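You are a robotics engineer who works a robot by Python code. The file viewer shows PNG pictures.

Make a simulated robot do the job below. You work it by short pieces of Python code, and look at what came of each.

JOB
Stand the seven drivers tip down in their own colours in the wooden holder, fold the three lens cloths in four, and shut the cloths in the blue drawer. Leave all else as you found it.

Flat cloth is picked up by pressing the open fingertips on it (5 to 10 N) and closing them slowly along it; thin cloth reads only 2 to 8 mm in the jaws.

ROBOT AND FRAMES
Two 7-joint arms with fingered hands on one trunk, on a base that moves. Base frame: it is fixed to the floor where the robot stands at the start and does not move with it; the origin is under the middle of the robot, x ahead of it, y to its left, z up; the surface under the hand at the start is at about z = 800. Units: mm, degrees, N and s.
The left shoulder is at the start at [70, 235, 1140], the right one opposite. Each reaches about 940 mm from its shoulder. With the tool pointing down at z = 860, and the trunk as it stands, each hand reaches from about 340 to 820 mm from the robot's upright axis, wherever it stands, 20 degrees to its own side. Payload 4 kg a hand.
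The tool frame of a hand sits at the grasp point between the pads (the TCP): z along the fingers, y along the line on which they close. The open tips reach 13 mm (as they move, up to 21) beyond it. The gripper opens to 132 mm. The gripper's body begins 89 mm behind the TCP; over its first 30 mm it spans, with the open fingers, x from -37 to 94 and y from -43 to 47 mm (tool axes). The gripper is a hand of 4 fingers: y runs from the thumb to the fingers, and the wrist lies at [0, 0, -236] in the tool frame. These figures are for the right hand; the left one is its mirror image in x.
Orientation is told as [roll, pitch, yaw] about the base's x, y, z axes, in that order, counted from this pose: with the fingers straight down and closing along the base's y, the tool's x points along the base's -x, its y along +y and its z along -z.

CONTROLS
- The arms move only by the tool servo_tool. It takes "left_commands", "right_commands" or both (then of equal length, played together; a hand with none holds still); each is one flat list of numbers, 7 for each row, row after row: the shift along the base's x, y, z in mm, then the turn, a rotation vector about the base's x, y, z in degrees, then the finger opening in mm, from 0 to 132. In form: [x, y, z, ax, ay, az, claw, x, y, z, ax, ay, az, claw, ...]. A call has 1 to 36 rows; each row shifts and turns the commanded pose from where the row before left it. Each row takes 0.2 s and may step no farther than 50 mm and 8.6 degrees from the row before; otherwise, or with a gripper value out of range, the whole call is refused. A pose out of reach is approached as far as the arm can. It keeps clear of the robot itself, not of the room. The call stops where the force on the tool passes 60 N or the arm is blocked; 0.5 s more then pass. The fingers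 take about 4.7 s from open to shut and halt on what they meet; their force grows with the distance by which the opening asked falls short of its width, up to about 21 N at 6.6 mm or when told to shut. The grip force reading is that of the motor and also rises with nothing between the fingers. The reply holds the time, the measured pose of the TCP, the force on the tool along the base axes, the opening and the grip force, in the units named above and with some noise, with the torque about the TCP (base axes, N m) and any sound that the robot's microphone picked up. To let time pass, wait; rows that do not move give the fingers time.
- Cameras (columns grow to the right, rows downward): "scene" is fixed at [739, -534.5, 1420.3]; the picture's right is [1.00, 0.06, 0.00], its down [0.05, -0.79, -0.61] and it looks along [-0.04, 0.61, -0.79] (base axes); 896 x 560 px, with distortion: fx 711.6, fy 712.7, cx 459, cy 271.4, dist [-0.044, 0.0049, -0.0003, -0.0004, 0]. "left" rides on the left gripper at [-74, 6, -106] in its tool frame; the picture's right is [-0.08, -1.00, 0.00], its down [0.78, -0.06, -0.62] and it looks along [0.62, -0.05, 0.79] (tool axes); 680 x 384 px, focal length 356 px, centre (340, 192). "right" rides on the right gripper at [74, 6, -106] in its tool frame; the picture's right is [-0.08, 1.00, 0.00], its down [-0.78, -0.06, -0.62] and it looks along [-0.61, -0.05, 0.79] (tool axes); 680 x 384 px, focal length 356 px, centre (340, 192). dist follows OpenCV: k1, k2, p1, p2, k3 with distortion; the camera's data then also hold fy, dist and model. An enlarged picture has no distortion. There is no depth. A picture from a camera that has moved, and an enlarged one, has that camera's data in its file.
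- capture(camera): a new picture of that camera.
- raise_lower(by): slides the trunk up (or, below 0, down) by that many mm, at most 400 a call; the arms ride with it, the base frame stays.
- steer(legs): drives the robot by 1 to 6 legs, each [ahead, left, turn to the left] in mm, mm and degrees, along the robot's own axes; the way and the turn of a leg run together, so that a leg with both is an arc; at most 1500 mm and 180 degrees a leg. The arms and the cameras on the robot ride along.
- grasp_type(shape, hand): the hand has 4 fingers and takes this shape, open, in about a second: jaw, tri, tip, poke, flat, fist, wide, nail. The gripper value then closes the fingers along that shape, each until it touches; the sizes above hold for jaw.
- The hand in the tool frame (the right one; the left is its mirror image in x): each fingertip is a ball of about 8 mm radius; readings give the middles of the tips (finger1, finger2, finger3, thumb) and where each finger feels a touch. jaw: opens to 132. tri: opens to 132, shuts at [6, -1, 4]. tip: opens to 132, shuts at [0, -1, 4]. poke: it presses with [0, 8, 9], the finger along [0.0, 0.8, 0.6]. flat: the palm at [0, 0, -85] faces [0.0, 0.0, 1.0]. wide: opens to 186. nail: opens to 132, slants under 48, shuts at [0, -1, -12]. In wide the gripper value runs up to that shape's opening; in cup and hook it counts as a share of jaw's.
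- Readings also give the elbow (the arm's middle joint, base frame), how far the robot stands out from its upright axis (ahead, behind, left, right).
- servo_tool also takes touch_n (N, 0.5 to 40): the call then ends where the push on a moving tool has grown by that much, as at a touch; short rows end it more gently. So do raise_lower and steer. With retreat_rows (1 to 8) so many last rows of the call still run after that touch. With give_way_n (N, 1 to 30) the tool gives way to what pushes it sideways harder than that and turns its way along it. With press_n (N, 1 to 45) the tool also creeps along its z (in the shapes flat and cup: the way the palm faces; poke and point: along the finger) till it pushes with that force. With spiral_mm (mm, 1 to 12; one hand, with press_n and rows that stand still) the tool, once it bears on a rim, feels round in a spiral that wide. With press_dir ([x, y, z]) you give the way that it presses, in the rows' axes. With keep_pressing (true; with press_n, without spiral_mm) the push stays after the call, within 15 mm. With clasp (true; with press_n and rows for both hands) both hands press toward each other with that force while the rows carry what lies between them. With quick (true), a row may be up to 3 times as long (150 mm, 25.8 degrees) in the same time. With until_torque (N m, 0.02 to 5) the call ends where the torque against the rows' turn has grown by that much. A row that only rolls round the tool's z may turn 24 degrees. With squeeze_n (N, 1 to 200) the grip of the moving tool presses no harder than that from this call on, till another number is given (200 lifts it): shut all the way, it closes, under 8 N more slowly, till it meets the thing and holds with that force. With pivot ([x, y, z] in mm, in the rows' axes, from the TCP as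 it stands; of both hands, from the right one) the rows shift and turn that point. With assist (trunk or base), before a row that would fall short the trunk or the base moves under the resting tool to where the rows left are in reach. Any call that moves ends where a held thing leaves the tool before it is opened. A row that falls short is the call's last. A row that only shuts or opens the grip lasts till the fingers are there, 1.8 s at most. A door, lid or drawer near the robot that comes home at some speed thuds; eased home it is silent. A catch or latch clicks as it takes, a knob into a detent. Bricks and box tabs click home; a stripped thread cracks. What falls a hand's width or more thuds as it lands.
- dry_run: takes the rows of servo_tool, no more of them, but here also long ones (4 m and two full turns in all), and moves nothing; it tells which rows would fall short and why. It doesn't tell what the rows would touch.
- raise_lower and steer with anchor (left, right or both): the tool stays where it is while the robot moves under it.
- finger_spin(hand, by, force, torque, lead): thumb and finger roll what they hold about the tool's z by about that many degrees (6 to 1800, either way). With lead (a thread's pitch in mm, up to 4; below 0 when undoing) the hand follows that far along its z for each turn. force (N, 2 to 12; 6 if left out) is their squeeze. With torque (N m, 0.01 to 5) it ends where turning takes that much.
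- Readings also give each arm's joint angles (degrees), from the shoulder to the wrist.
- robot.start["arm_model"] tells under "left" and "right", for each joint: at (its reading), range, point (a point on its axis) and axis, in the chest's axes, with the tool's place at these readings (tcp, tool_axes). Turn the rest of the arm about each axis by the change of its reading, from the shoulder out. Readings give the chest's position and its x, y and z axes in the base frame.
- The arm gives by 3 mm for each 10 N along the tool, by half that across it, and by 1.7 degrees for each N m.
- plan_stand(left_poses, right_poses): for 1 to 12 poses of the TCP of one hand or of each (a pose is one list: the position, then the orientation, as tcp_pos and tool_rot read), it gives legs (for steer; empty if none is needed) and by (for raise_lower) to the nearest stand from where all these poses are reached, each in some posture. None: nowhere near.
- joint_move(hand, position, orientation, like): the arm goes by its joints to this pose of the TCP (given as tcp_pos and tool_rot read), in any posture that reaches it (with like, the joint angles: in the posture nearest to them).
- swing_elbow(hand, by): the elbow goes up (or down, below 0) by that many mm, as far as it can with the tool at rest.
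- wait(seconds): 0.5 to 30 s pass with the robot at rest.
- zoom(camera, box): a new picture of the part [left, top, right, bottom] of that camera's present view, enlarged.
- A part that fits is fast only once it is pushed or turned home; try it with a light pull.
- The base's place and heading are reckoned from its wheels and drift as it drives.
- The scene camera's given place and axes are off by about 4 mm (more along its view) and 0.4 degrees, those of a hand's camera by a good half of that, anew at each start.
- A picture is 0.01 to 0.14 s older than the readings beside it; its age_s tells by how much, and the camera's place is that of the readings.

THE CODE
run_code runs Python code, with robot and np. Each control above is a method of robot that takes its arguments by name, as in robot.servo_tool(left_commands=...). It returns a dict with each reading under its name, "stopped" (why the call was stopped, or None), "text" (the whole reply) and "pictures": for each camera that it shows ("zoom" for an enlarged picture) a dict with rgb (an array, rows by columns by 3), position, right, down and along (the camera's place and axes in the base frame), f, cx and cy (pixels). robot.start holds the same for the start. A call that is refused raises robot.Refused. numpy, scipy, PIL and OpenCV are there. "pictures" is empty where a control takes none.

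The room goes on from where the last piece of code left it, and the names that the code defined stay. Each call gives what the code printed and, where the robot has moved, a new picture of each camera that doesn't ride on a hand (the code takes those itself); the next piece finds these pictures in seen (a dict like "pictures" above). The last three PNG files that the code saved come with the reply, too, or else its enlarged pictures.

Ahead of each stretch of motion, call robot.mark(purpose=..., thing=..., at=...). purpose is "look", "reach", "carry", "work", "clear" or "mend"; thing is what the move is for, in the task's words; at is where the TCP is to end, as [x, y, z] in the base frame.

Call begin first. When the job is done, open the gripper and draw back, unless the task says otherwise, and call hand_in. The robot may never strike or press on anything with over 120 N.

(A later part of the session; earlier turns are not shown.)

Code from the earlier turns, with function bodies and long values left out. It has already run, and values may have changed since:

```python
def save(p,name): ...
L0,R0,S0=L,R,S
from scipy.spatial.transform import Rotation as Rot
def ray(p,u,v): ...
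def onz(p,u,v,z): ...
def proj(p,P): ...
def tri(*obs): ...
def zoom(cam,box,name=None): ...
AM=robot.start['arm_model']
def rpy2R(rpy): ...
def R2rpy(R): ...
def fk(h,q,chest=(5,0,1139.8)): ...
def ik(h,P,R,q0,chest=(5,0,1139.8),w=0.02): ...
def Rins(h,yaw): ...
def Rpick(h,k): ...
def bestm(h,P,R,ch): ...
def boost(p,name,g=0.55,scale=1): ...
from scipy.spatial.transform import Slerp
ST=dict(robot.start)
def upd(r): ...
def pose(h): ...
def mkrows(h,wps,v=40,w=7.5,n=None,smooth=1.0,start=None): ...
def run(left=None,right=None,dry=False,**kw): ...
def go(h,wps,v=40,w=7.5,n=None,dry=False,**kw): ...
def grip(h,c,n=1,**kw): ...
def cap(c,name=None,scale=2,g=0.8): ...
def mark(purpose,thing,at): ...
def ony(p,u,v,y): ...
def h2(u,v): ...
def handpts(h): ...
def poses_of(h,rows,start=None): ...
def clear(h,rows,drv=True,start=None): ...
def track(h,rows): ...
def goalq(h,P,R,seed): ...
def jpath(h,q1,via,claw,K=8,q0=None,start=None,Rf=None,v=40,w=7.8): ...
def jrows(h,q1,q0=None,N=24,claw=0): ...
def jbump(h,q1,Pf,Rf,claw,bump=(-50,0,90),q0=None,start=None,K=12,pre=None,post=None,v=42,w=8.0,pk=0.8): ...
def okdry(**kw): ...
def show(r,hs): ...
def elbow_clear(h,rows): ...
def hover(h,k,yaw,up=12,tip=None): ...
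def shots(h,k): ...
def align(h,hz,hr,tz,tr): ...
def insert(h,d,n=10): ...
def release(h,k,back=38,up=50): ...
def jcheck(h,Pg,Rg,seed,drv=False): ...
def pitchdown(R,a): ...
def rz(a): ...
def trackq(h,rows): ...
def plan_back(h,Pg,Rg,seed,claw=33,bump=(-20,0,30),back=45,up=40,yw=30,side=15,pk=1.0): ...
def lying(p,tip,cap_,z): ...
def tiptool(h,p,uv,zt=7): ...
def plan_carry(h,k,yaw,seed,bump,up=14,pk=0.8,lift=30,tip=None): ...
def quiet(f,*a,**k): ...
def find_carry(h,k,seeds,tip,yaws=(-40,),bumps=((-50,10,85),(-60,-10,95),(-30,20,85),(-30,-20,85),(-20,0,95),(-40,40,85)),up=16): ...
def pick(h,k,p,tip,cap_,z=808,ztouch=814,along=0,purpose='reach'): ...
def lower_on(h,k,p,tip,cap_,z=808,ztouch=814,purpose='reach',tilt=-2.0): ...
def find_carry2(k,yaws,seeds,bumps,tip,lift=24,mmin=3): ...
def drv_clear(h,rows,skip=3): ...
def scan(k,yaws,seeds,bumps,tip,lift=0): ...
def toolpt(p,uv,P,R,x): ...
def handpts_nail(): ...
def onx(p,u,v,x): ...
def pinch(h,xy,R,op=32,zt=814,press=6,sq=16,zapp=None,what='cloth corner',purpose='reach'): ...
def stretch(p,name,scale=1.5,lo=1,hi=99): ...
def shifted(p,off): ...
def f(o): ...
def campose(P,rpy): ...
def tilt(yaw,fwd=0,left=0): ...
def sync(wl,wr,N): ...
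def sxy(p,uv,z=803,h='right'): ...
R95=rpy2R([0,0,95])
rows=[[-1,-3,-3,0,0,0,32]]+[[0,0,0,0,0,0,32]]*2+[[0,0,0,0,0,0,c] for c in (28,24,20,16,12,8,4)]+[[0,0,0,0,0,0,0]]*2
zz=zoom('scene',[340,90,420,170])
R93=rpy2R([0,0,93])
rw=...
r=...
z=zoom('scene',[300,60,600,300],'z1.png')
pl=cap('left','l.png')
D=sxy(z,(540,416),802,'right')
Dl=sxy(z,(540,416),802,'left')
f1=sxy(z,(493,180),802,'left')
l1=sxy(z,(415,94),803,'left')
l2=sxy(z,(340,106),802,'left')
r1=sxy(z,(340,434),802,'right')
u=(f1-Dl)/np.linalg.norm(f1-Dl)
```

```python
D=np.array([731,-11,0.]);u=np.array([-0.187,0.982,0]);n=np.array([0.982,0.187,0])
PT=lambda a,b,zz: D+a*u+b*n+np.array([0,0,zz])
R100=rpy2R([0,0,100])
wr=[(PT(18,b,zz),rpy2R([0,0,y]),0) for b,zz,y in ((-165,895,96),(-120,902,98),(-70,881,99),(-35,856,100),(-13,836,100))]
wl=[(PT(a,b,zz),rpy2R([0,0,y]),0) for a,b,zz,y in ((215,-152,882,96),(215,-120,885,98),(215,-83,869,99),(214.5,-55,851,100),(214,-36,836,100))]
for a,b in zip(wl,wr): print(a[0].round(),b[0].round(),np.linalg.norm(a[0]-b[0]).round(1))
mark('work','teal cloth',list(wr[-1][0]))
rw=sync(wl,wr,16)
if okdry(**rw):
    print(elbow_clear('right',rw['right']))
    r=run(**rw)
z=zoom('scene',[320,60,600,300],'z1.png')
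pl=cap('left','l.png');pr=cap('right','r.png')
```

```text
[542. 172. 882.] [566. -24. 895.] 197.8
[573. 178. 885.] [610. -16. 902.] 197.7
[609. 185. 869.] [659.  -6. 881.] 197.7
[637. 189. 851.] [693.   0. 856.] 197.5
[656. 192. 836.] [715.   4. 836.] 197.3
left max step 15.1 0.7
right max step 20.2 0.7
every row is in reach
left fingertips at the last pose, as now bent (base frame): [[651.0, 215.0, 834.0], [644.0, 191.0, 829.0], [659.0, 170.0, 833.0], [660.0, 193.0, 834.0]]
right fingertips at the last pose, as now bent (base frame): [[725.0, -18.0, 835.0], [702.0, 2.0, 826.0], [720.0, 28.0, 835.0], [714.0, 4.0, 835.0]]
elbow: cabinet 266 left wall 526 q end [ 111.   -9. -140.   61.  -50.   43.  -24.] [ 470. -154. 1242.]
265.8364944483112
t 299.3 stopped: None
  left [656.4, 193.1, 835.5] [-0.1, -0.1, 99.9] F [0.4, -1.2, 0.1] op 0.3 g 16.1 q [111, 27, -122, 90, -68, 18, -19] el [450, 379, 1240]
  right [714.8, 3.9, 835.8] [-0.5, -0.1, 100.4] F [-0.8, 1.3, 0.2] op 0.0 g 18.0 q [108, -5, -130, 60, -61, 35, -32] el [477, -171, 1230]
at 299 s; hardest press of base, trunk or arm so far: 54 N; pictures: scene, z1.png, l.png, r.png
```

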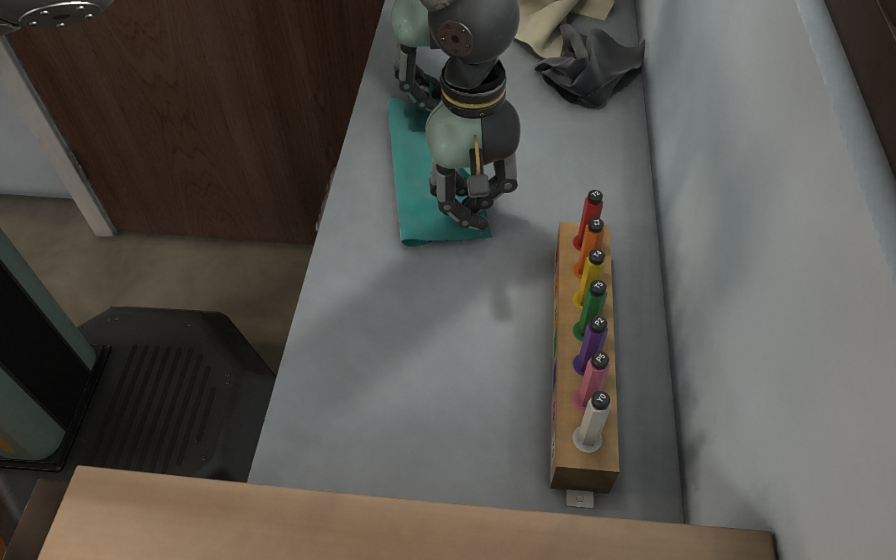

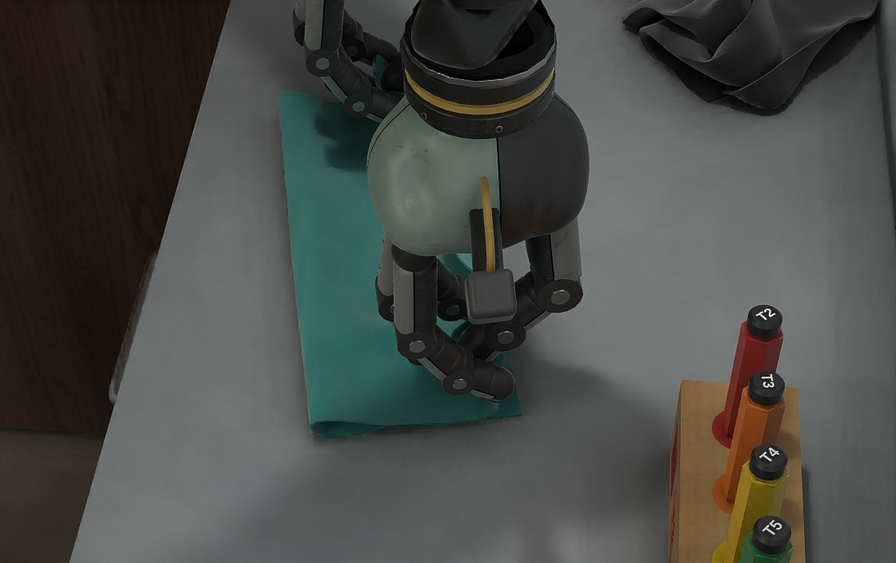

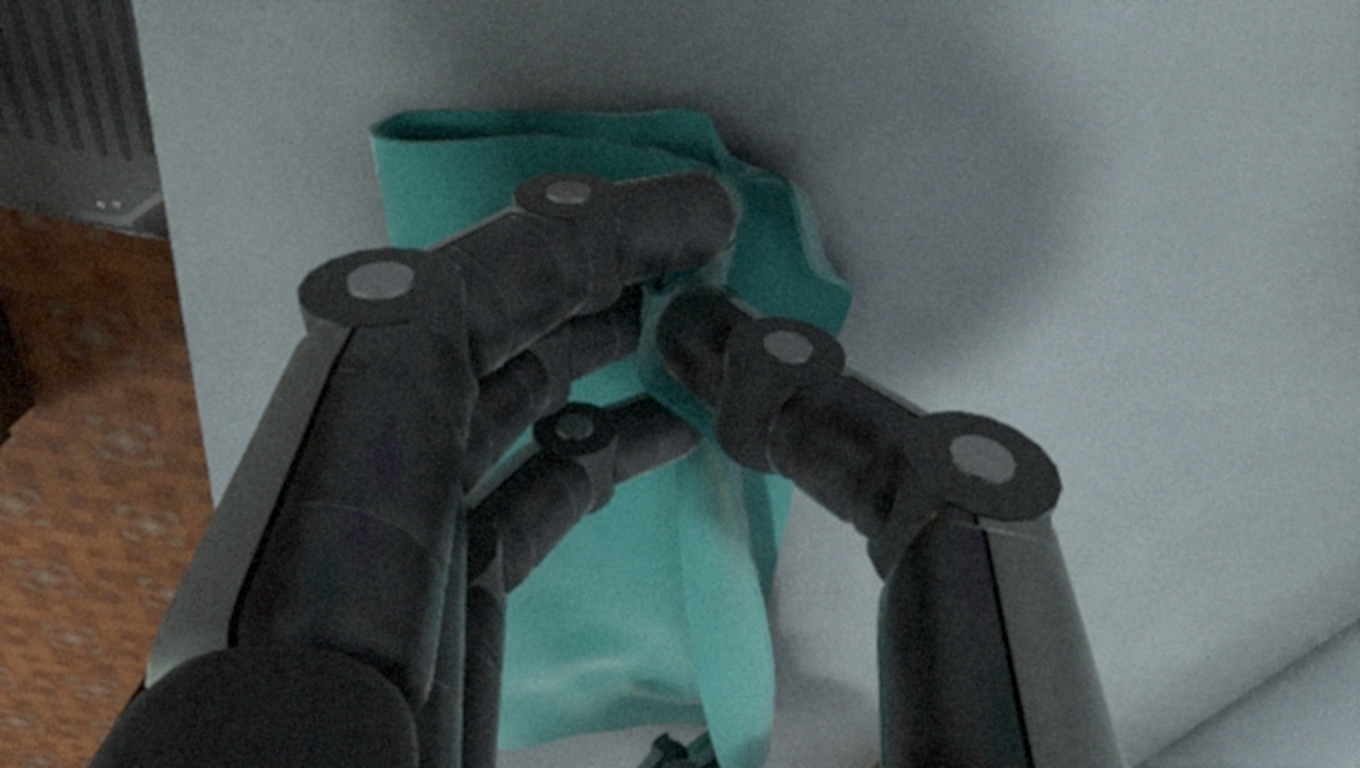

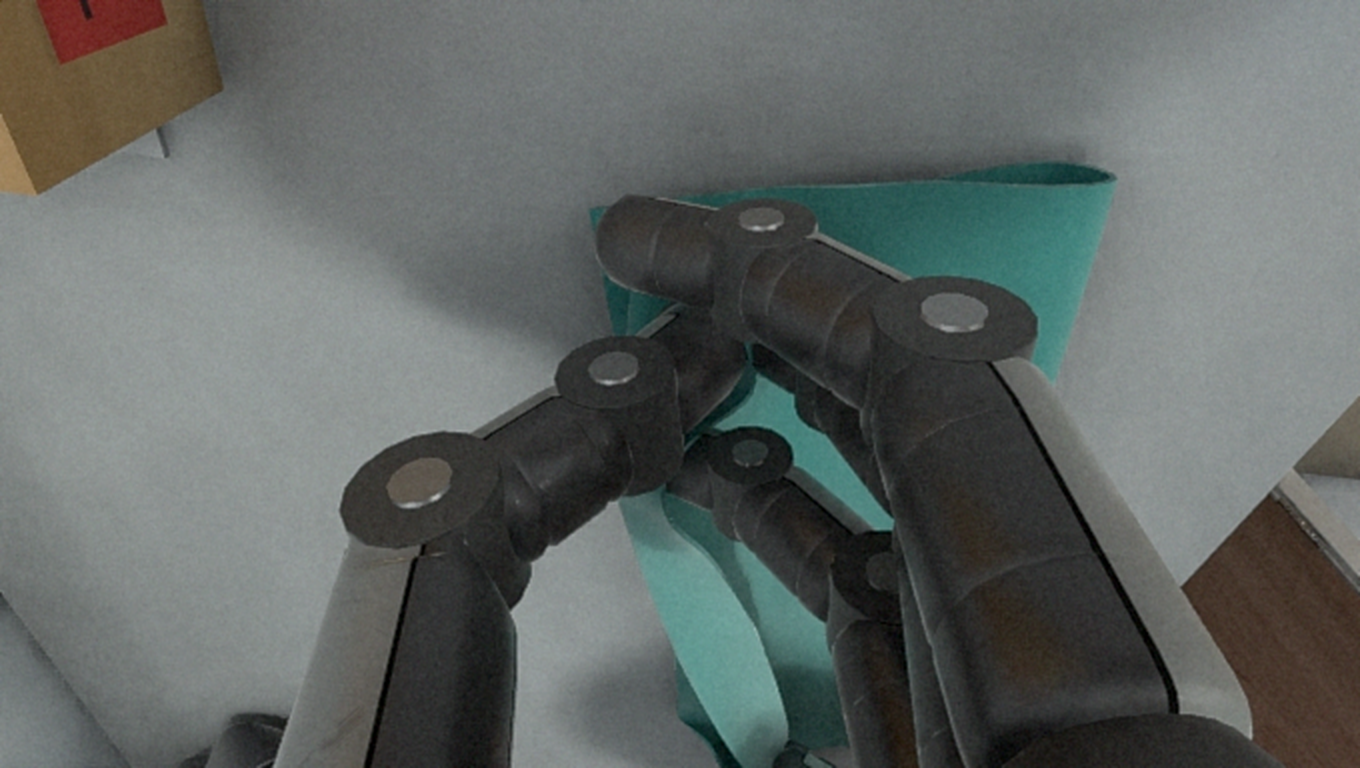

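```python
def ab(P): q=np.r_[P[:2],0]-D; return np.round([q@u,q@n],1)
print('scene fold R',ab(sxy(z,(310,428),806,'right')),'fold L',ab(sxy(z,(281,95),806,'left')),'D',ab(sxy(z,(522,415),802,'right')))
print('rightcam D',ab(onz(pr,*h2(590,209),802)),'fold',ab(onz(pr,*h2(1116,178),806)))
print('leftcam fold',ab(onz(pl,*h2(370,130),806)),'far edge',ab(onz(pl,*h2(850,295),802)),ab(onz(pl,*h2(780,560),802)),'left edge',ab(onz(pl,*h2(600,112),802)),'top edge',ab(onz(pl,*h2(560,135),808)))
```

```text
scene fold R [  1.3 -99.7] fold L [250.7 -98. ] D [0.  3.2]
rightcam D [6.3 6.1] fold [  6.4 -98.9]
leftcam fold [240.4 -95.1] far edge [208.1   4. ] [113.5   2.2] left edge [245.1 -52.2] top edge [242.4 -59.1]
at 299 s; hardest press of base, trunk or arm so far: 54 N; pictures: none, as the robot has not moved
```

```python
D=D+3*n
mark('mend','teal cloth',list(PT(18,-38,822)))
wr=[(PT(18,b,zz),R100,0) for b,zz in ((-45,868),(-90,895),(-132,900))]
wl=[(PT(214,b,zz),R100,0) for b,zz in ((-65,862),(-105,880),(-143,885))]
rw=sync(wl,wr,10)
if okdry(**rw): r=run(**rw)
z=zoom('scene',[320,60,600,300],'z0.png')
wr=[(PT(18,b,zz),R100,0) for b,zz in ((-100,882),(-68,851),(-39,823))]
wl=[(PT(214,b,zz),R100,0) for b,zz in ((-117,870),(-90,846),(-65,823))]
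rw=sync(wl,wr,11)
if okdry(**rw): r=run(**rw)
z=zoom('scene',[320,60,600,300],'z1.png')
pl=cap('left','l.png');pr=cap('right','r.png')
```

```text
left max step 16.6 0.1
right max step 20.3 0.2
every row is in reach
left fingertips at the last pose, as now bent (base frame): [[548.0, 195.0, 884.0], [541.0, 170.0, 879.0], [556.0, 150.0, 883.0], [557.0, 173.0, 884.0]]
right fingertips at the last pose, as now bent (base frame): [[611.0, -39.0, 899.0], [588.0, -20.0, 890.0], [605.0, 6.0, 899.0], [600.0, -18.0, 899.0]]
t 301.9 stopped: None
  left [553.5, 173.0, 885.5] [-0.2, 0.0, 99.9] F [0.2, -0.5, 0.4] op 0.3 g 16.0 q [118, 35, -116, 115, -72, 16, -2] el [417, 417, 1271]
  right [601.2, -18.2, 900.5] [0.1, 0.0, 100.0] F [-0.3, 0.8, 0.1] op 0.0 g 18.3 q [119, 10, -117, 95, -66, 26, -16] el [455, -261, 1296]
left max step 12.1 0.1
right max step 15.1 0.0
every row is in reach
left fingertips at the last pose, as now bent (base frame): [[625.0, 209.0, 821.0], [618.0, 185.0, 816.0], [633.0, 164.0, 820.0], [634.0, 188.0, 821.0]]
right fingertips at the last pose, as now bent (base frame): [[702.0, -21.0, 822.0], [679.0, -2.0, 813.0], [696.0, 25.0, 822.0], [691.0, 0.0, 822.0]]
t 304.6 stopped: None
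  left [629.0, 187.3, 822.5] [0.0, 0.0, 100.0] F [0.6, -0.7, 0.6] op 0.3 g 16.0 q [110, 29, -122, 97, -67, 15, -14] el [447, 389, 1236]
  right [692.3, 0.2, 822.6] [0.1, -0.1, 100.1] F [-0.9, 1.3, 0.5] op 0.0 g 17.7 q [108, -2, -127, 66, -61, 30, -29] el [480, -189, 1229]
at 305 s; hardest press of base, trunk or arm so far: 54 N; pictures: scene, z1.png, l.png, r.png
```

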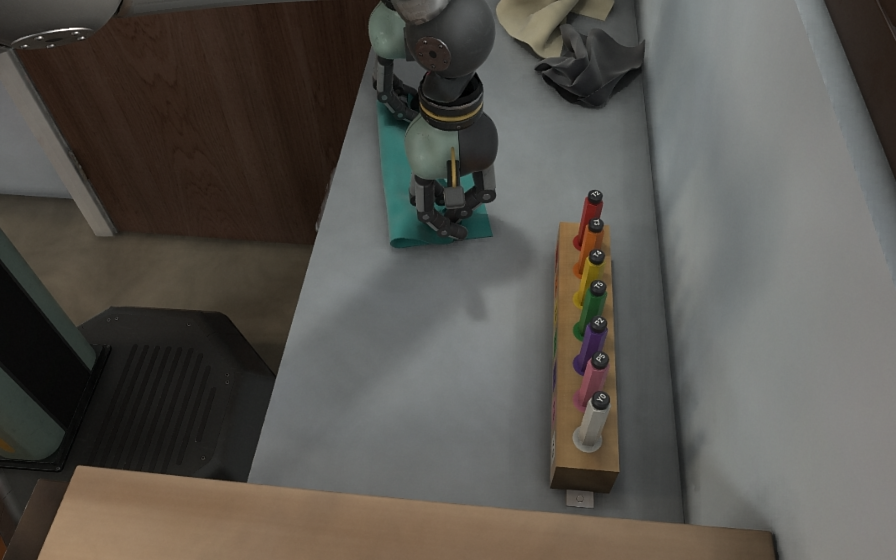

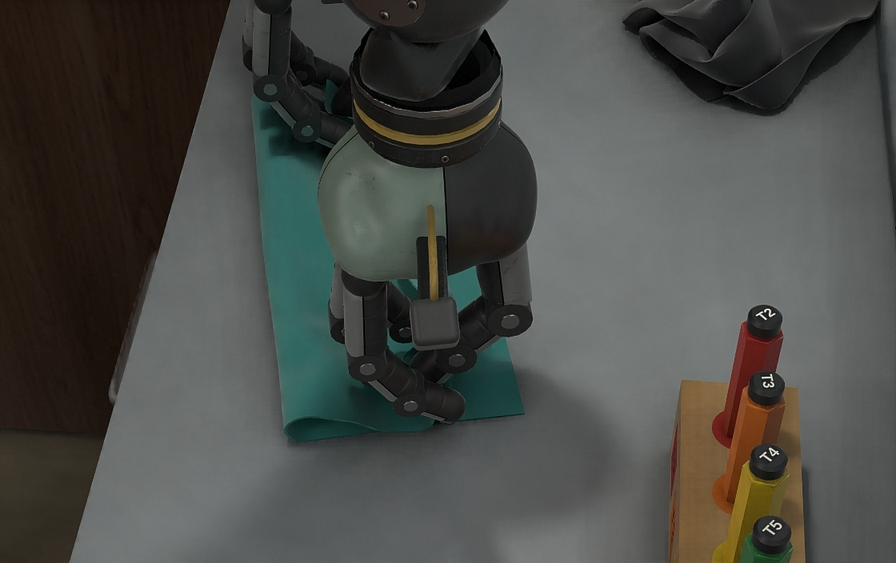

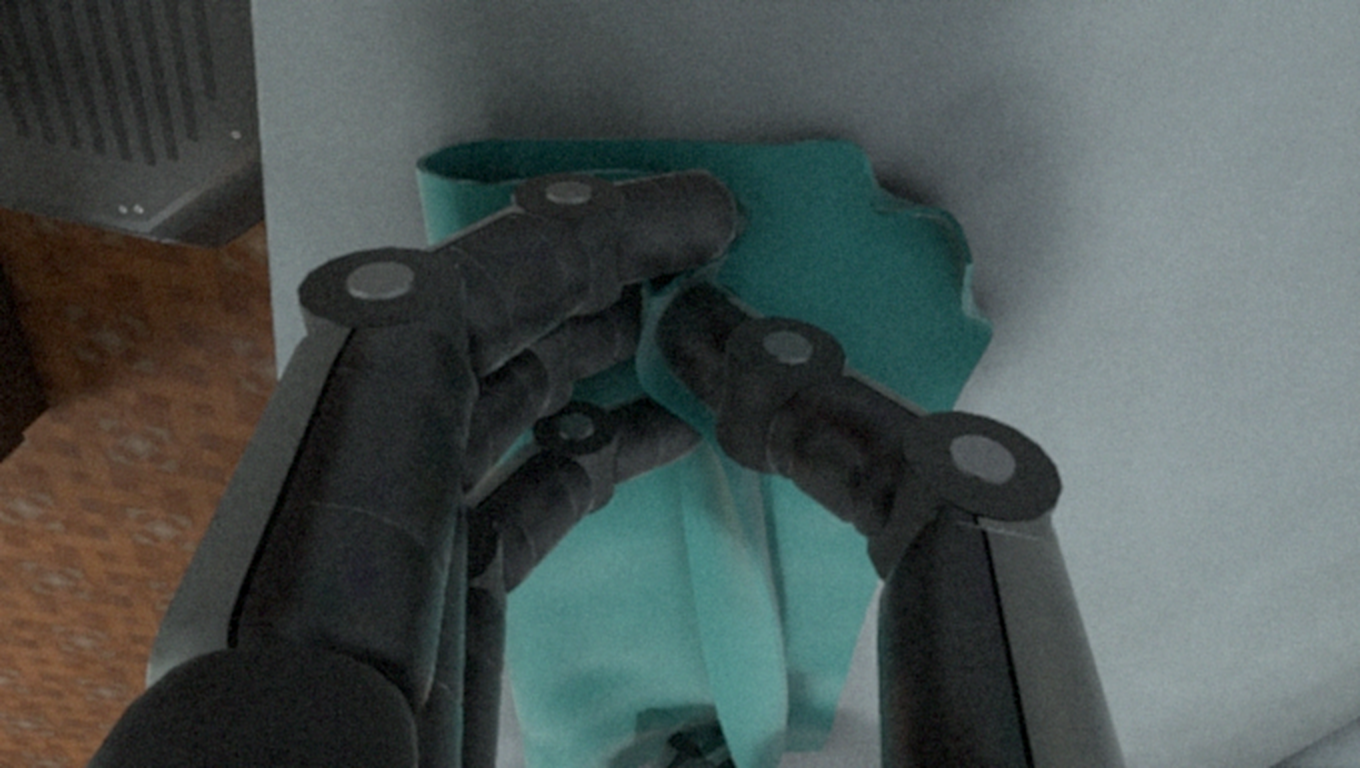

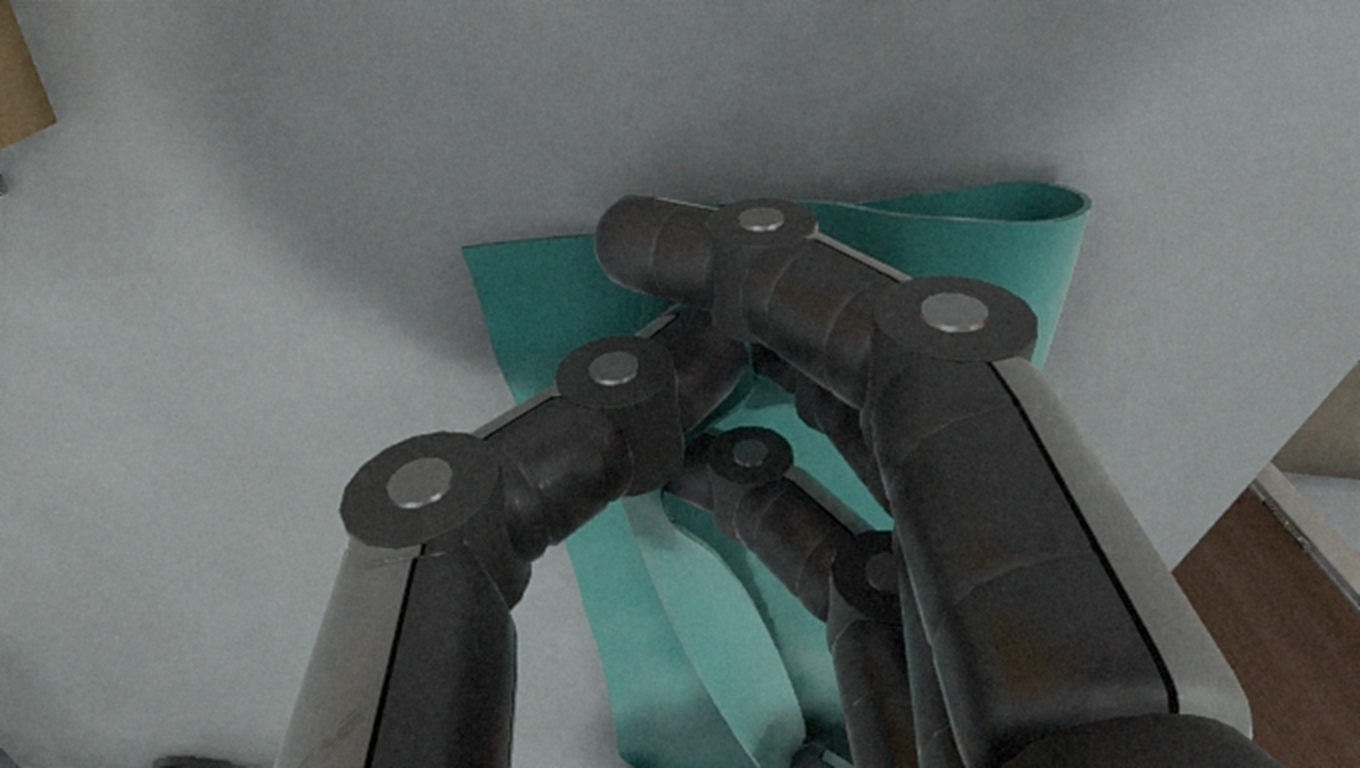

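```python
print('scene fold R',ab(sxy(z,(285,431),808,'right')),'fold L',ab(sxy(z,(252,100),808,'left')),'D',ab(sxy(z,(524,414),802,'right')))
print('rightcam D',ab(onz(pr,*h2(462,246),802)),'fold',ab(onz(pr,*h2(1091,205),808)))
print('leftcam fold',ab(onz(pl,*h2(416,163),808)),'far edge',ab(onz(pl,*h2(992,330),802)),ab(onz(pl,*h2(870,600),802)))
display=None
from PIL import Image
Image.open('z0.png').save('z0b.png')
```

```text
scene fold R [  -0.8 -114.7] fold L [ 245.9 -117.7] D [0.5 1.2]
rightcam D [6.7 4. ] fold [   6.1 -113.5]
leftcam fold [ 240.  -113.2] far edge [208.6   0.7] [112.7  -3.5]
at 305 s; hardest press of base, trunk or arm so far: 54 N; pictures: z0b.png
```

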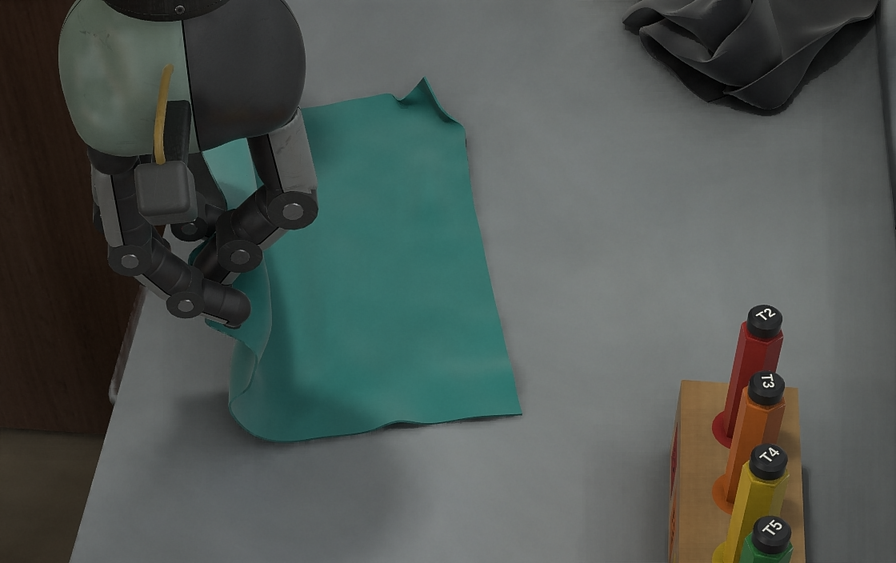

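```python
mark('clear','teal cloth',list(PT(18,-20,824)))
rows=[list(n*3.5)+[0,0,0,c] for c in (8,16,24,32,38)]+[[0,0,0,0,0,0,38]]
r=run(left=rows,right=rows)
z=zoom('scene',[320,60,600,300],'z1.png')
pl=cap('left','l.png');pr=cap('right','r.png')
```

```text
t 306.3 stopped: None
  left [646.6, 191.2, 822.3] [0.0, 0.0, 100.0] F [-0.3, -0.3, 0.2] op 35.6 g 0.0 q [110, 28, -122, 92, -67, 16, -17] el [451, 382, 1234]
  right [708.9, 3.6, 823.0] [0.1, 0.0, 99.7] F [-0.3, 0.0, 0.2] op 33.3 g 0.0 q [106, -5, -129, 60, -62, 34, -32] el [480, -173, 1221]
at 307 s; hardest press of base, trunk or arm so far: 54 N; pictures: scene, z1.png, l.png, r.png
```

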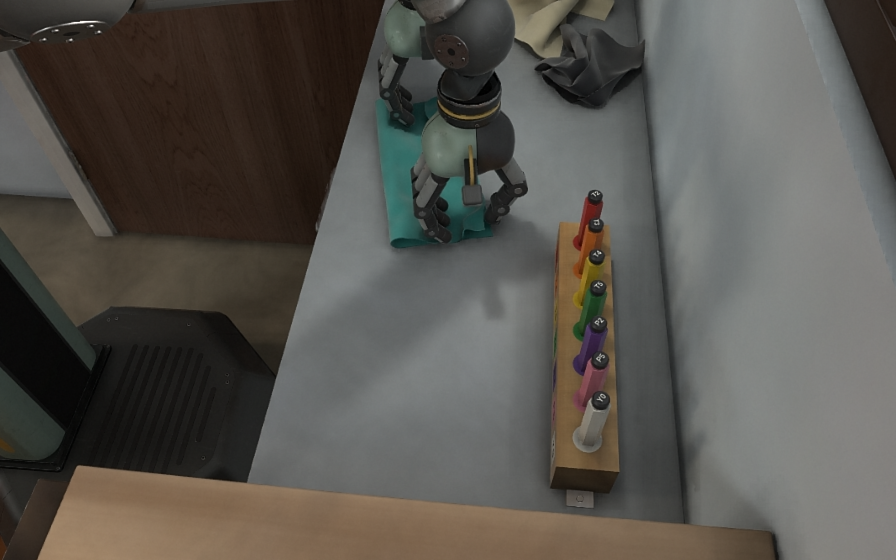

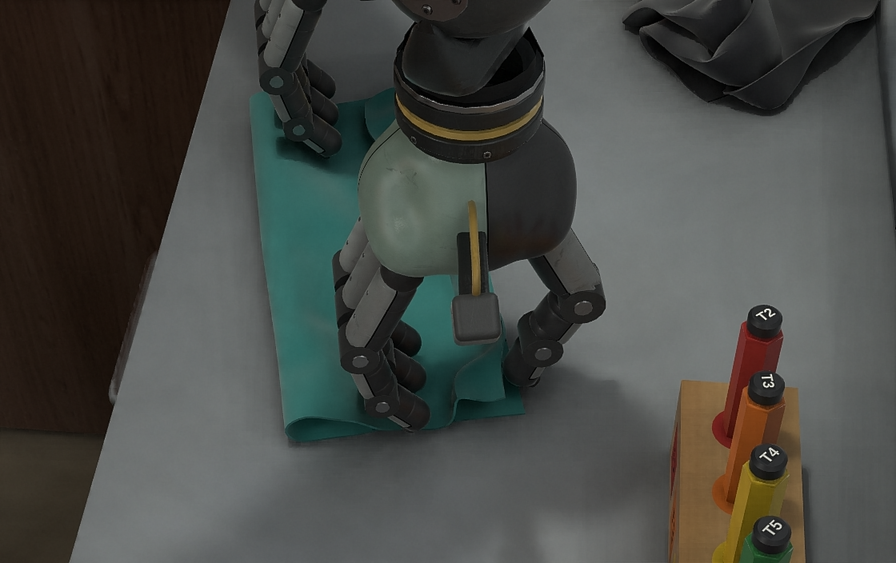

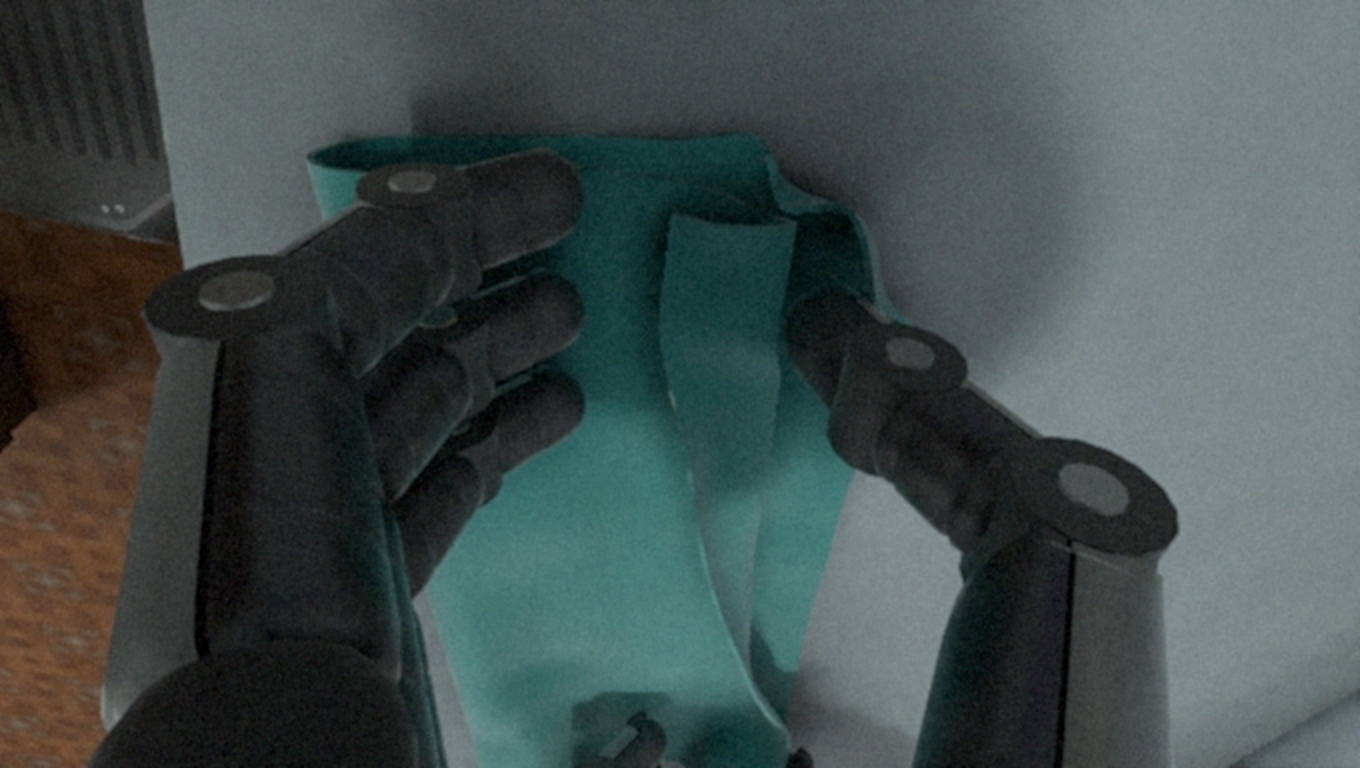

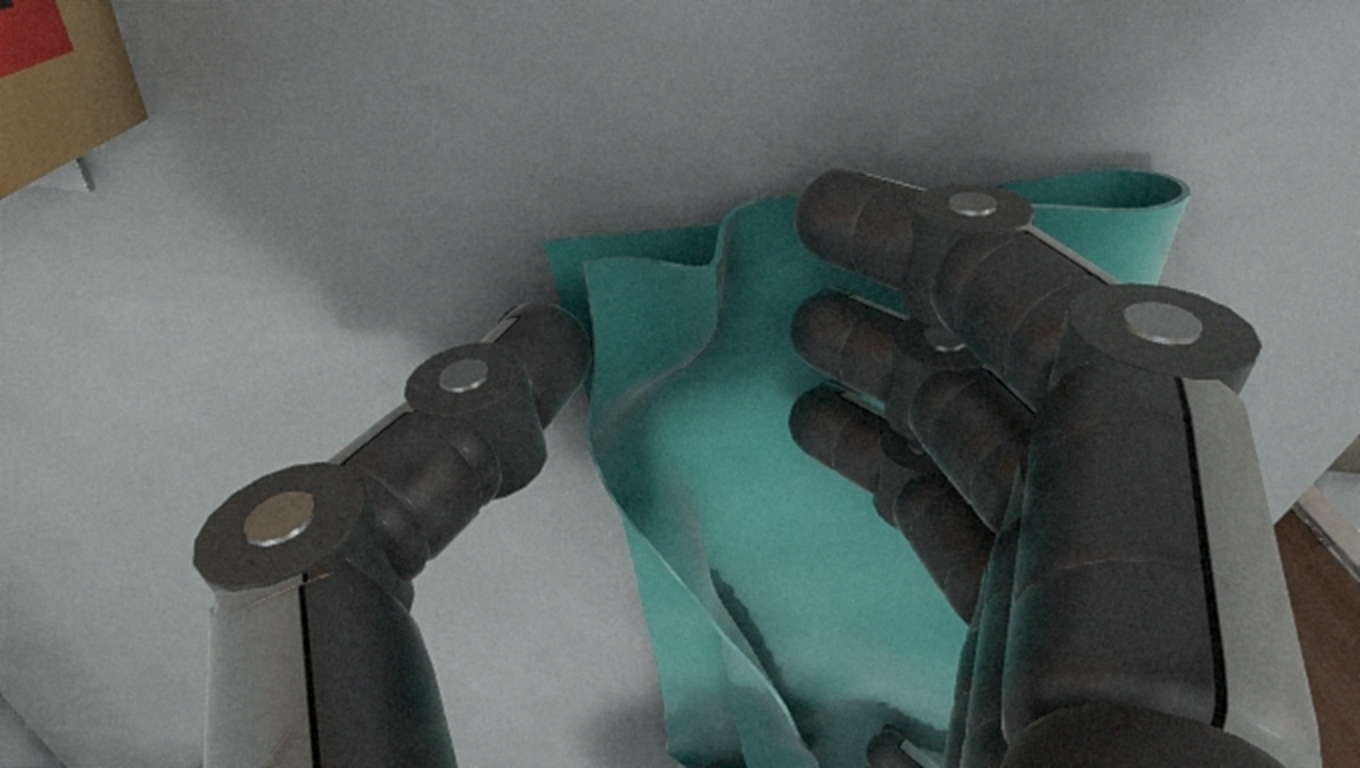

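```python
mark('work','teal cloth',list(PT(18,12,820)))
Pl=pose('left')[0];Pr=pose('right')[0]
wl=[(Pl+n*8+[0,0,-4.5],R100,38),(Pl+n*35+[0,0,-4.5],R100,38),(Pl+n*60+[0,0,-3],R100,38)]
wr=[(Pr+n*5+u*4+[0,0,-3],R100,38),(Pr+n*22+u*8+[0,0,-3],R100,38),(Pr+n*40+u*10+[0,0,-2],R100,38)]
rw=sync(wl,wr,10)
r=run(**rw)
z=zoom('scene',[320,60,600,300],'z1.png')
pl=cap('left','l.png');pr=cap('right','r.png')
```

```text
left max step 11.5 0.0
right max step 7.4 0.1
t 309.9 stopped: None
  left [706.0, 201.8, 819.7] [0.0, 0.0, 100.0] F [0.2, 0.4, 0.3] op 36.7 g 0.0 q [107, 22, -125, 76, -66, 22, -26] el [467, 348, 1223]
  right [747.3, 21.6, 821.3] [0.2, 0.1, 100.2] F [-0.4, -0.2, 0.1] op 37.2 g 0.1 q [101, -16, -138, 36, -63, 46, -41] el [470, -110, 1179]
at 310 s; hardest press of base, trunk or arm so far: 54 N; pictures: scene, z1.png, l.png, r.png
```

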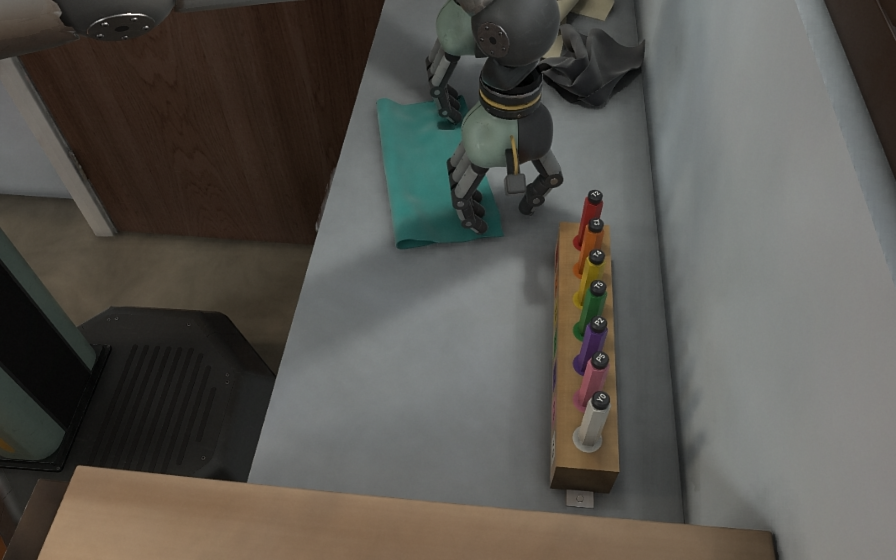

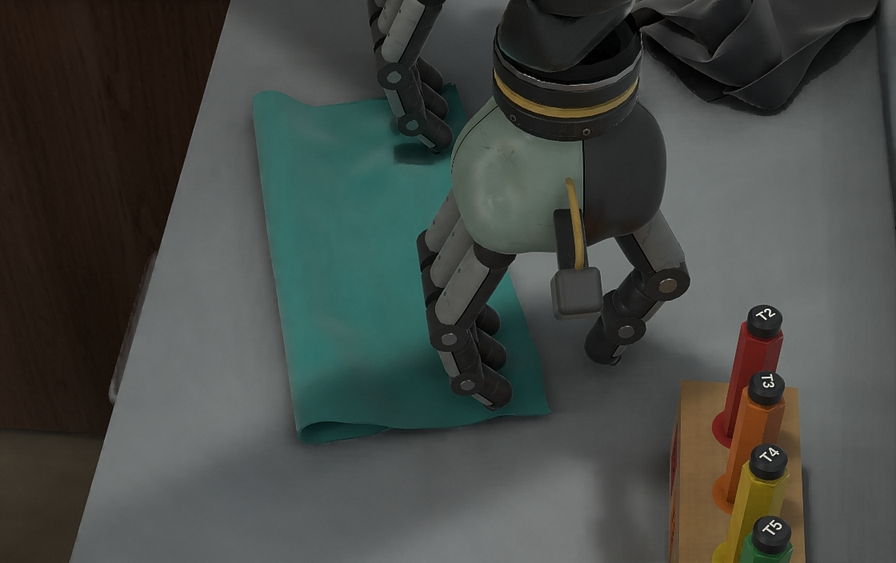

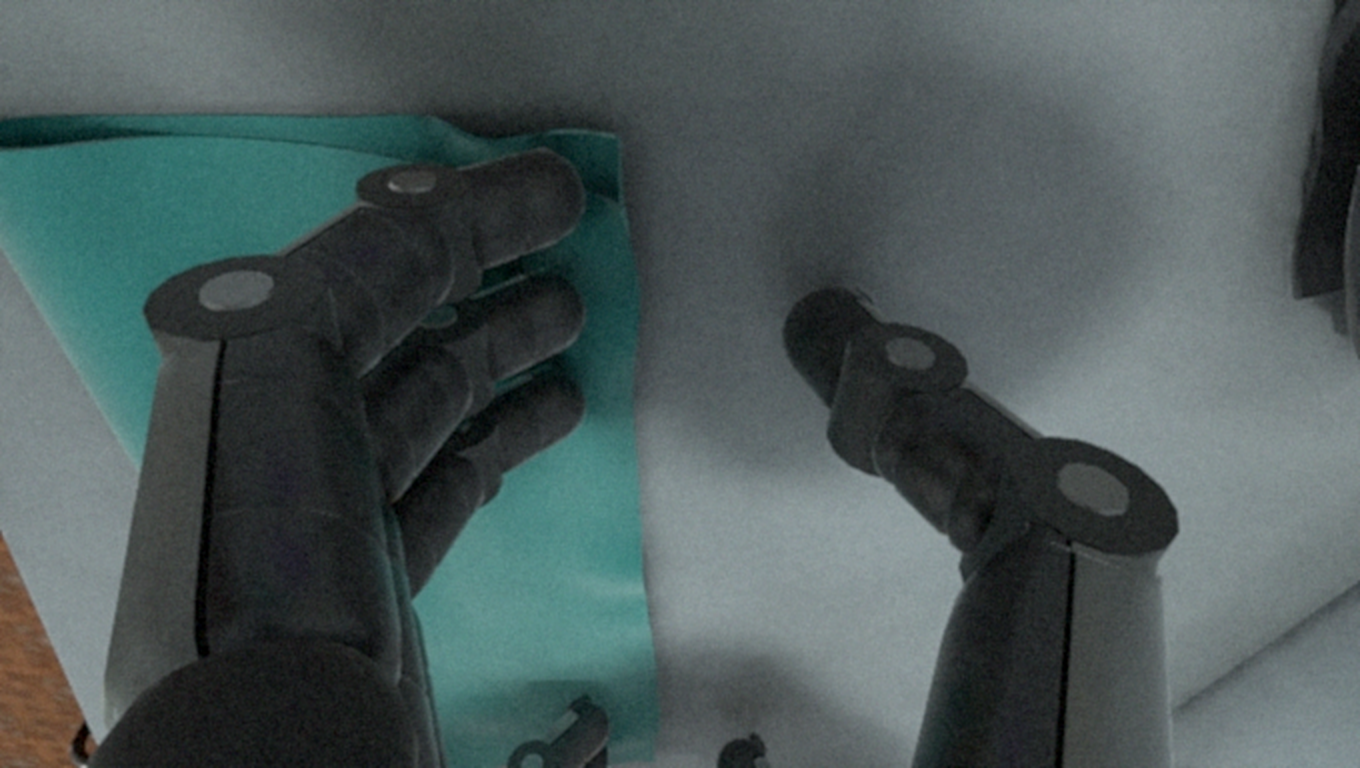

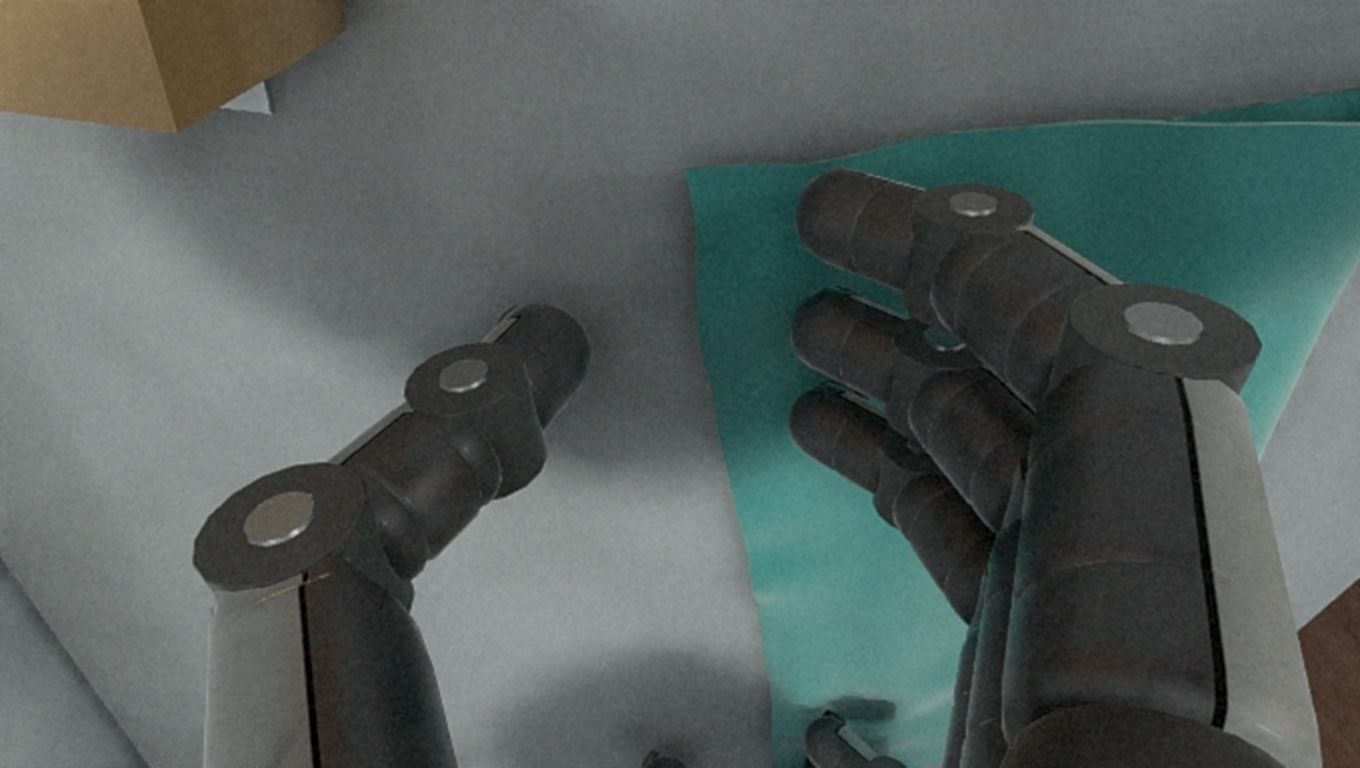

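```python
for zz in (200,250,300,350,400):
    print(zz,sxy(S0,(110.5,346.5),zz).round(),sxy(S0,(61.5,470),zz).round())
print('fold R',ab(sxy(z,(298,434),808,'right')),'fold L',ab(sxy(z,(253,98),808,'left')),'C',ab(sxy(z,(550,413),803,'right')))
print('left edge',ab(onz(pl,*h2(200,115),802)),ab(onz(pl,*h2(200,135),808)),ab(onz(pl,*h2(400,160),805)),ab(onz(pl,*h2(618,133),805)),ab(onz(pl,*h2(637,400),804)))
print([k for k in ST.keys()])
```

```text
200 [-20. 166. 200.] [-16. -95. 200.]
250 [ 11. 137. 250.] [  14. -113.  250.]
300 [ 42. 108. 300.] [  45. -131.  300.]
350 [ 73.  79. 350.] [  76. -150.  350.]
400 [103.  51. 400.] [ 106. -168.  400.]
fold R [  -3.5 -108.6] fold L [ 247.6 -117. ] C [-1.3 13.7]
left edge [244.6 -71.3] [243.4 -68.6] [240.1 -37.7] [247.1  -0.2] [188.4   4.4]
['stopped', 'text', 'time_s', 'left_tcp_pos', 'left_tool_rot', 'left_wrist_force', 'left_moment', 'left_opening', 'left_gripper_force', 'left_shape', 'left_fingertips', 'left_joint angles', 'left_elbow', 'right_tcp_pos', 'right_tool_rot', 'right_wrist_force', 'right_moment', 'right_opening', 'right_gripper_force', 'right_shape', 'right_fingertips', 'right_joint angles', 'right_elbow', 'trunk travel left (down, up)', 'robot x, y, heading', 'stands out', 'chest position', 'chest axes', 'pictures', 'arm_model', "left joints allow a turn about the tool's z of", "right joints allow a turn about the tool's z of", 'stopped in row 4 (right hand)', 'left_mean force', 'right_mean force', 'right_touch', 'stopped in row 11 (right hand)', 'the right forearm leant on something, up to 71 N', 'hardest press of base, trunk or arm so far', 'stops so far', 'stopped in row 3 (right hand)', 'the right forearm leant on something, up to 52 N', 'stopped in leg 1', 'the right forearm leant on something, up to 60 N',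 'the right forearm leant on something, up to 40 N', 'stopped in row 8 (right hand)', 'left_touch', 'stopped in row 5 (left hand)', 'heard', 'stopped in row 10 (right hand)', 'stopped in row 14 (right hand)', 'stopped in row 4 (left hand)', 'stopped in row 10 (left hand)', 'stopped in row 2 (left hand)', 'stopped in row 14 (left hand)', 'stopped in row 5 (right hand)', 'stopped in row 13 (right hand)', 'stopped in row 12 (right hand)', 'stopped in row 6 (right hand)']
at 310 s; hardest press of base, trunk or arm so far: 54 N; pictures: none, as the robot has not moved
```

```python
print({h:np.array(AM[h]['range']).tolist() for h in AM}); print(ST['trunk travel left (down, up)'],ST['stands out'])
ch=np.array(ST['chest position'],float)
def Rh(yaw,fwd,az): return Rot.from_euler('z',az,degrees=True).as_matrix()@tilt(yaw,fwd)
for h,az,yy in (('left',0,115),('left',-15,125),('right',0,90),('right',15,85)):
    for fwd in (55,70):
        q=np.array(ST[h+'_joint angles'],float); R0_=pose(h)[1]; P0=pose(h)[0]
        R=Rh(90,fwd,az); sl=Slerp([0,1],Rot.from_matrix([R0_,R]))
        for t in np.linspace(0,1,8): q,e=ik(h,P0*(1-t)+np.array([523,yy,735])*t,sl(t).as_matrix(),q,ch,w=0.1)
        out=[]
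        for x in (523,450,380,340):
            q,e=ik(h,np.array([x,yy,735.]),R,q,ch,w=0.1); pts=fk(h,q,ch)[2]; out.append((x,round(e,1),q.round().astype(int).tolist(),pts[3].round().astype(int).tolist(),pts[5].round().astype(int).tolist()))
        print(h,az,fwd); [print('   ',o) for o in out]
```

```text
{'left': [[-66.0, 170.0], [-23.0, 147.0], [-147.0, 147.0], [2.0, 144.0], [-84.0, 84.0], [-115.0, 115.0], [-172.0, 172.0]], 'right': [[-66.0, 170.0], [-23.0, 147.0], [-147.0, 147.0], [2.0, 144.0], [-84.0, 84.0], [-115.0, 115.0], [-172.0, 172.0]]}
[-621.0, 319.0] [740.0, 290.0, 420.0, 310.0]
left 0 55
    (523, np.float64(25.2), [97, -5, -144, 128, -81, -62, 58], [490, 194, 1160], [358, 125, 894])
    (450, np.float64(47.3), [102, -20, -144, 137, -81, -49, 76], [463, 108, 1185], [312, 110, 921])
    (380, np.float64(73.8), [99, -20, -142, 141, -81, -49, 78], [465, 107, 1167], [283, 117, 923])
    (340, np.float64(92.2), [97, -20, -139, 141, -81, -44, 77], [465, 106, 1156], [269, 103, 923])
left 0 70
    (523, np.float64(0.1), [66, 25, -125, 123, -51, -112, -8], [437, 367, 994], [301, 115, 816])
    (450, np.float64(23.2), [76, 17, -144, 133, -20, -112, -21], [468, 325, 1037], [248, 126, 839])
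    (380, np.float64(51.7), [73, 18, -144, 140, -21, -112, -21], [459, 336, 1021], [208, 138, 865])
    (340, np.float64(68.4), [70, 18, -144, 141, -22, -112, -21], [452, 336, 1004], [187, 141, 869])
left -15 55
    (523, np.float64(1.0), [90, 10, -144, 131, -76, -87, 33], [490, 286, 1115], [335, 174, 870])
    (450, np.float64(0.7), [77, 26, -135, 139, -60, -100, 0], [454, 375, 1047], [263, 176, 870])
    (380, np.float64(9.9), [68, 24, -140, 141, -48, -112, -10], [440, 367, 1001], [198, 173, 863])
    (340, np.float64(30.3), [68, 20, -144, 141, -41, -112, -13], [444, 343, 992], [178, 168, 860])
left -15 70
    (523, np.float64(0.0), [79, 16, -144, 125, -67, -110, 20], [473, 323, 1053], [309, 182, 816])
    (450, np.float64(17.8), [76, 19, -144, 134, -53, -112, 3], [465, 338, 1038], [250, 177, 838])
    (380, np.float64(42.9), [73, 20, -144, 141, -46, -112, -7], [456, 347, 1022], [207, 177, 863])
    (340, np.float64(60.3), [69, 19, -144, 141, -45, -112, -9], [449, 341, 1001], [187, 173, 860])
right 0 55
    (523, np.float64(30.4), [92, -20, -128, 107, -81, -50, 46], [464, -85, 1136], [360, 62, 891])
    (450, np.float64(56.4), [94, -20, -126, 117, -81, -48, 51], [463, -84, 1144], [319, 45, 910])
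    (380, np.float64(81.4), [93, -20, -123, 125, -81, -46, 55], [463, -83, 1142], [284, 32, 925])
    (340, np.float64(95.9), [92, -20, -122, 128, -81, -46, 56], [463, -83, 1135], [265, 25, 931])
right 0 70
    (523, np.float64(62.2), [89, -20, -134, 106, -81, -63, 47], [463, -87, 1115], [357, 40, 859])
    (450, np.float64(90.3), [91, -20, -132, 117, -81, -61, 51], [464, -86, 1125], [318, 23, 881])
    (380, np.float64(116.6), [90, -20, -129, 124, -81, -60, 53], [463, -85, 1122], [283, 10, 897])
    (340, np.float64(131.5), [88, -20, -128, 127, -81, -60, 53], [462, -85, 1115], [263, 4, 903])
right 15 55
    (523, np.float64(7.2), [91, -20, -133, 112, -81, -61, 43], [464, -87, 1129], [344, 30, 875])
    (450, np.float64(35.0), [92, -20, -131, 121, -81, -61, 46], [464, -86, 1133], [305, 12, 892])
    (380, np.float64(61.3), [91, -20, -129, 128, -81, -61, 47], [463, -85, 1126], [271, -1, 906])
    (340, np.float64(76.3), [89, -20, -128, 131, -81, -61, 47], [463, -85, 1117], [252, -8, 911])
right 15 70
    (523, np.float64(0.0), [62, 3, -116, 108, -68, -104, -4], [448, -216, 968], [309, 27, 816])
    (450, np.float64(1.3), [62, 1, -125, 116, -41, -112, -23], [444, -207, 963], [237, 27, 817])
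    (380, np.float64(22.7), [71, -11, -142, 122, -4, -112, -40], [457, -144, 1009], [188, 15, 832])
    (340, np.float64(38.1), [71, -13, -144, 125, 0, -112, -41], [452, -131, 1007], [164, 7, 841])
at 310 s; hardest press of base, trunk or arm so far: 54 N; pictures: none, as the robot has not moved
```

```python
R10=rpy2R([0,0,10.5])
Pl=pose('left')[0];Pr=pose('right')[0]
tg=PT(236,-56,845); print(tg)
mark('reach','teal cloth',list(PT(236,-56,816)))
wl=[(Pl+[0,0,30],rpy2R([0,0,92]),36),((Pl+tg)/2+[0,5,35],rpy2R([0,0,55]),34),(tg,R10,32)]
wr=[(Pr+[-8,0,32],rpy2R([0,0,98]),36),(np.array([660,-50,890]),rpy2R([0,0,65]),34),(np.array([600,-140,895]),rpy2R([0,0,25]),32)]
rw=sync(wl,wr,19)
if okdry(**rw):
    elbow_clear('right',rw['right']);elbow_clear('left',rw['left'])
    r=run(**rw)
z=zoom('scene',[340,60,560,280],'z1.png')
pl=cap('left','l.png')
```

```text
[634.82 210.84 845.  ]
left max step 8.9 7.8
right max step 24.9 7.0
every row is in reach
left fingertips at the last pose, as now bent (base frame): [[652.0, 242.0, 840.0], [629.0, 238.0, 839.0], [607.0, 233.0, 840.0], [639.0, 183.0, 841.0]]
right fingertips at the last pose, as now bent (base frame): [[567.0, -126.0, 890.0], [588.0, -116.0, 889.0], [609.0, -106.0, 889.0], [611.0, -166.0, 891.0]]
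elbow: cabinet 195 left wall 491 q end [ 111.   30. -108.  101.  -80.   17.   45.] [ 442. -376. 1247.]
elbow: cabinet 513 left wall 169 q end [ 121.   25. -137.   98.  -54.   24. -102.] [ 432.  374. 1290.]
t 314.8 stopped: None
  left [634.7, 210.9, 844.5] [0.2, 0.4, 10.7] F [0.0, 0.3, 0.3] op 32.0 g 0.0 q [115, 30, -125, 96, -66, 19, -106] el [436, 397, 1257]
  right [599.8, -139.9, 894.2] [-0.2, 0.1, 25.0] F [-0.2, -0.2, 0.3] op 32.5 g 0.1 q [118, 28, -117, 104, -72, 20, 48] el [433, -368, 1279]
at 315 s; hardest press of base, trunk or arm so far: 54 N; pictures: scene, z1.png, l.png
```

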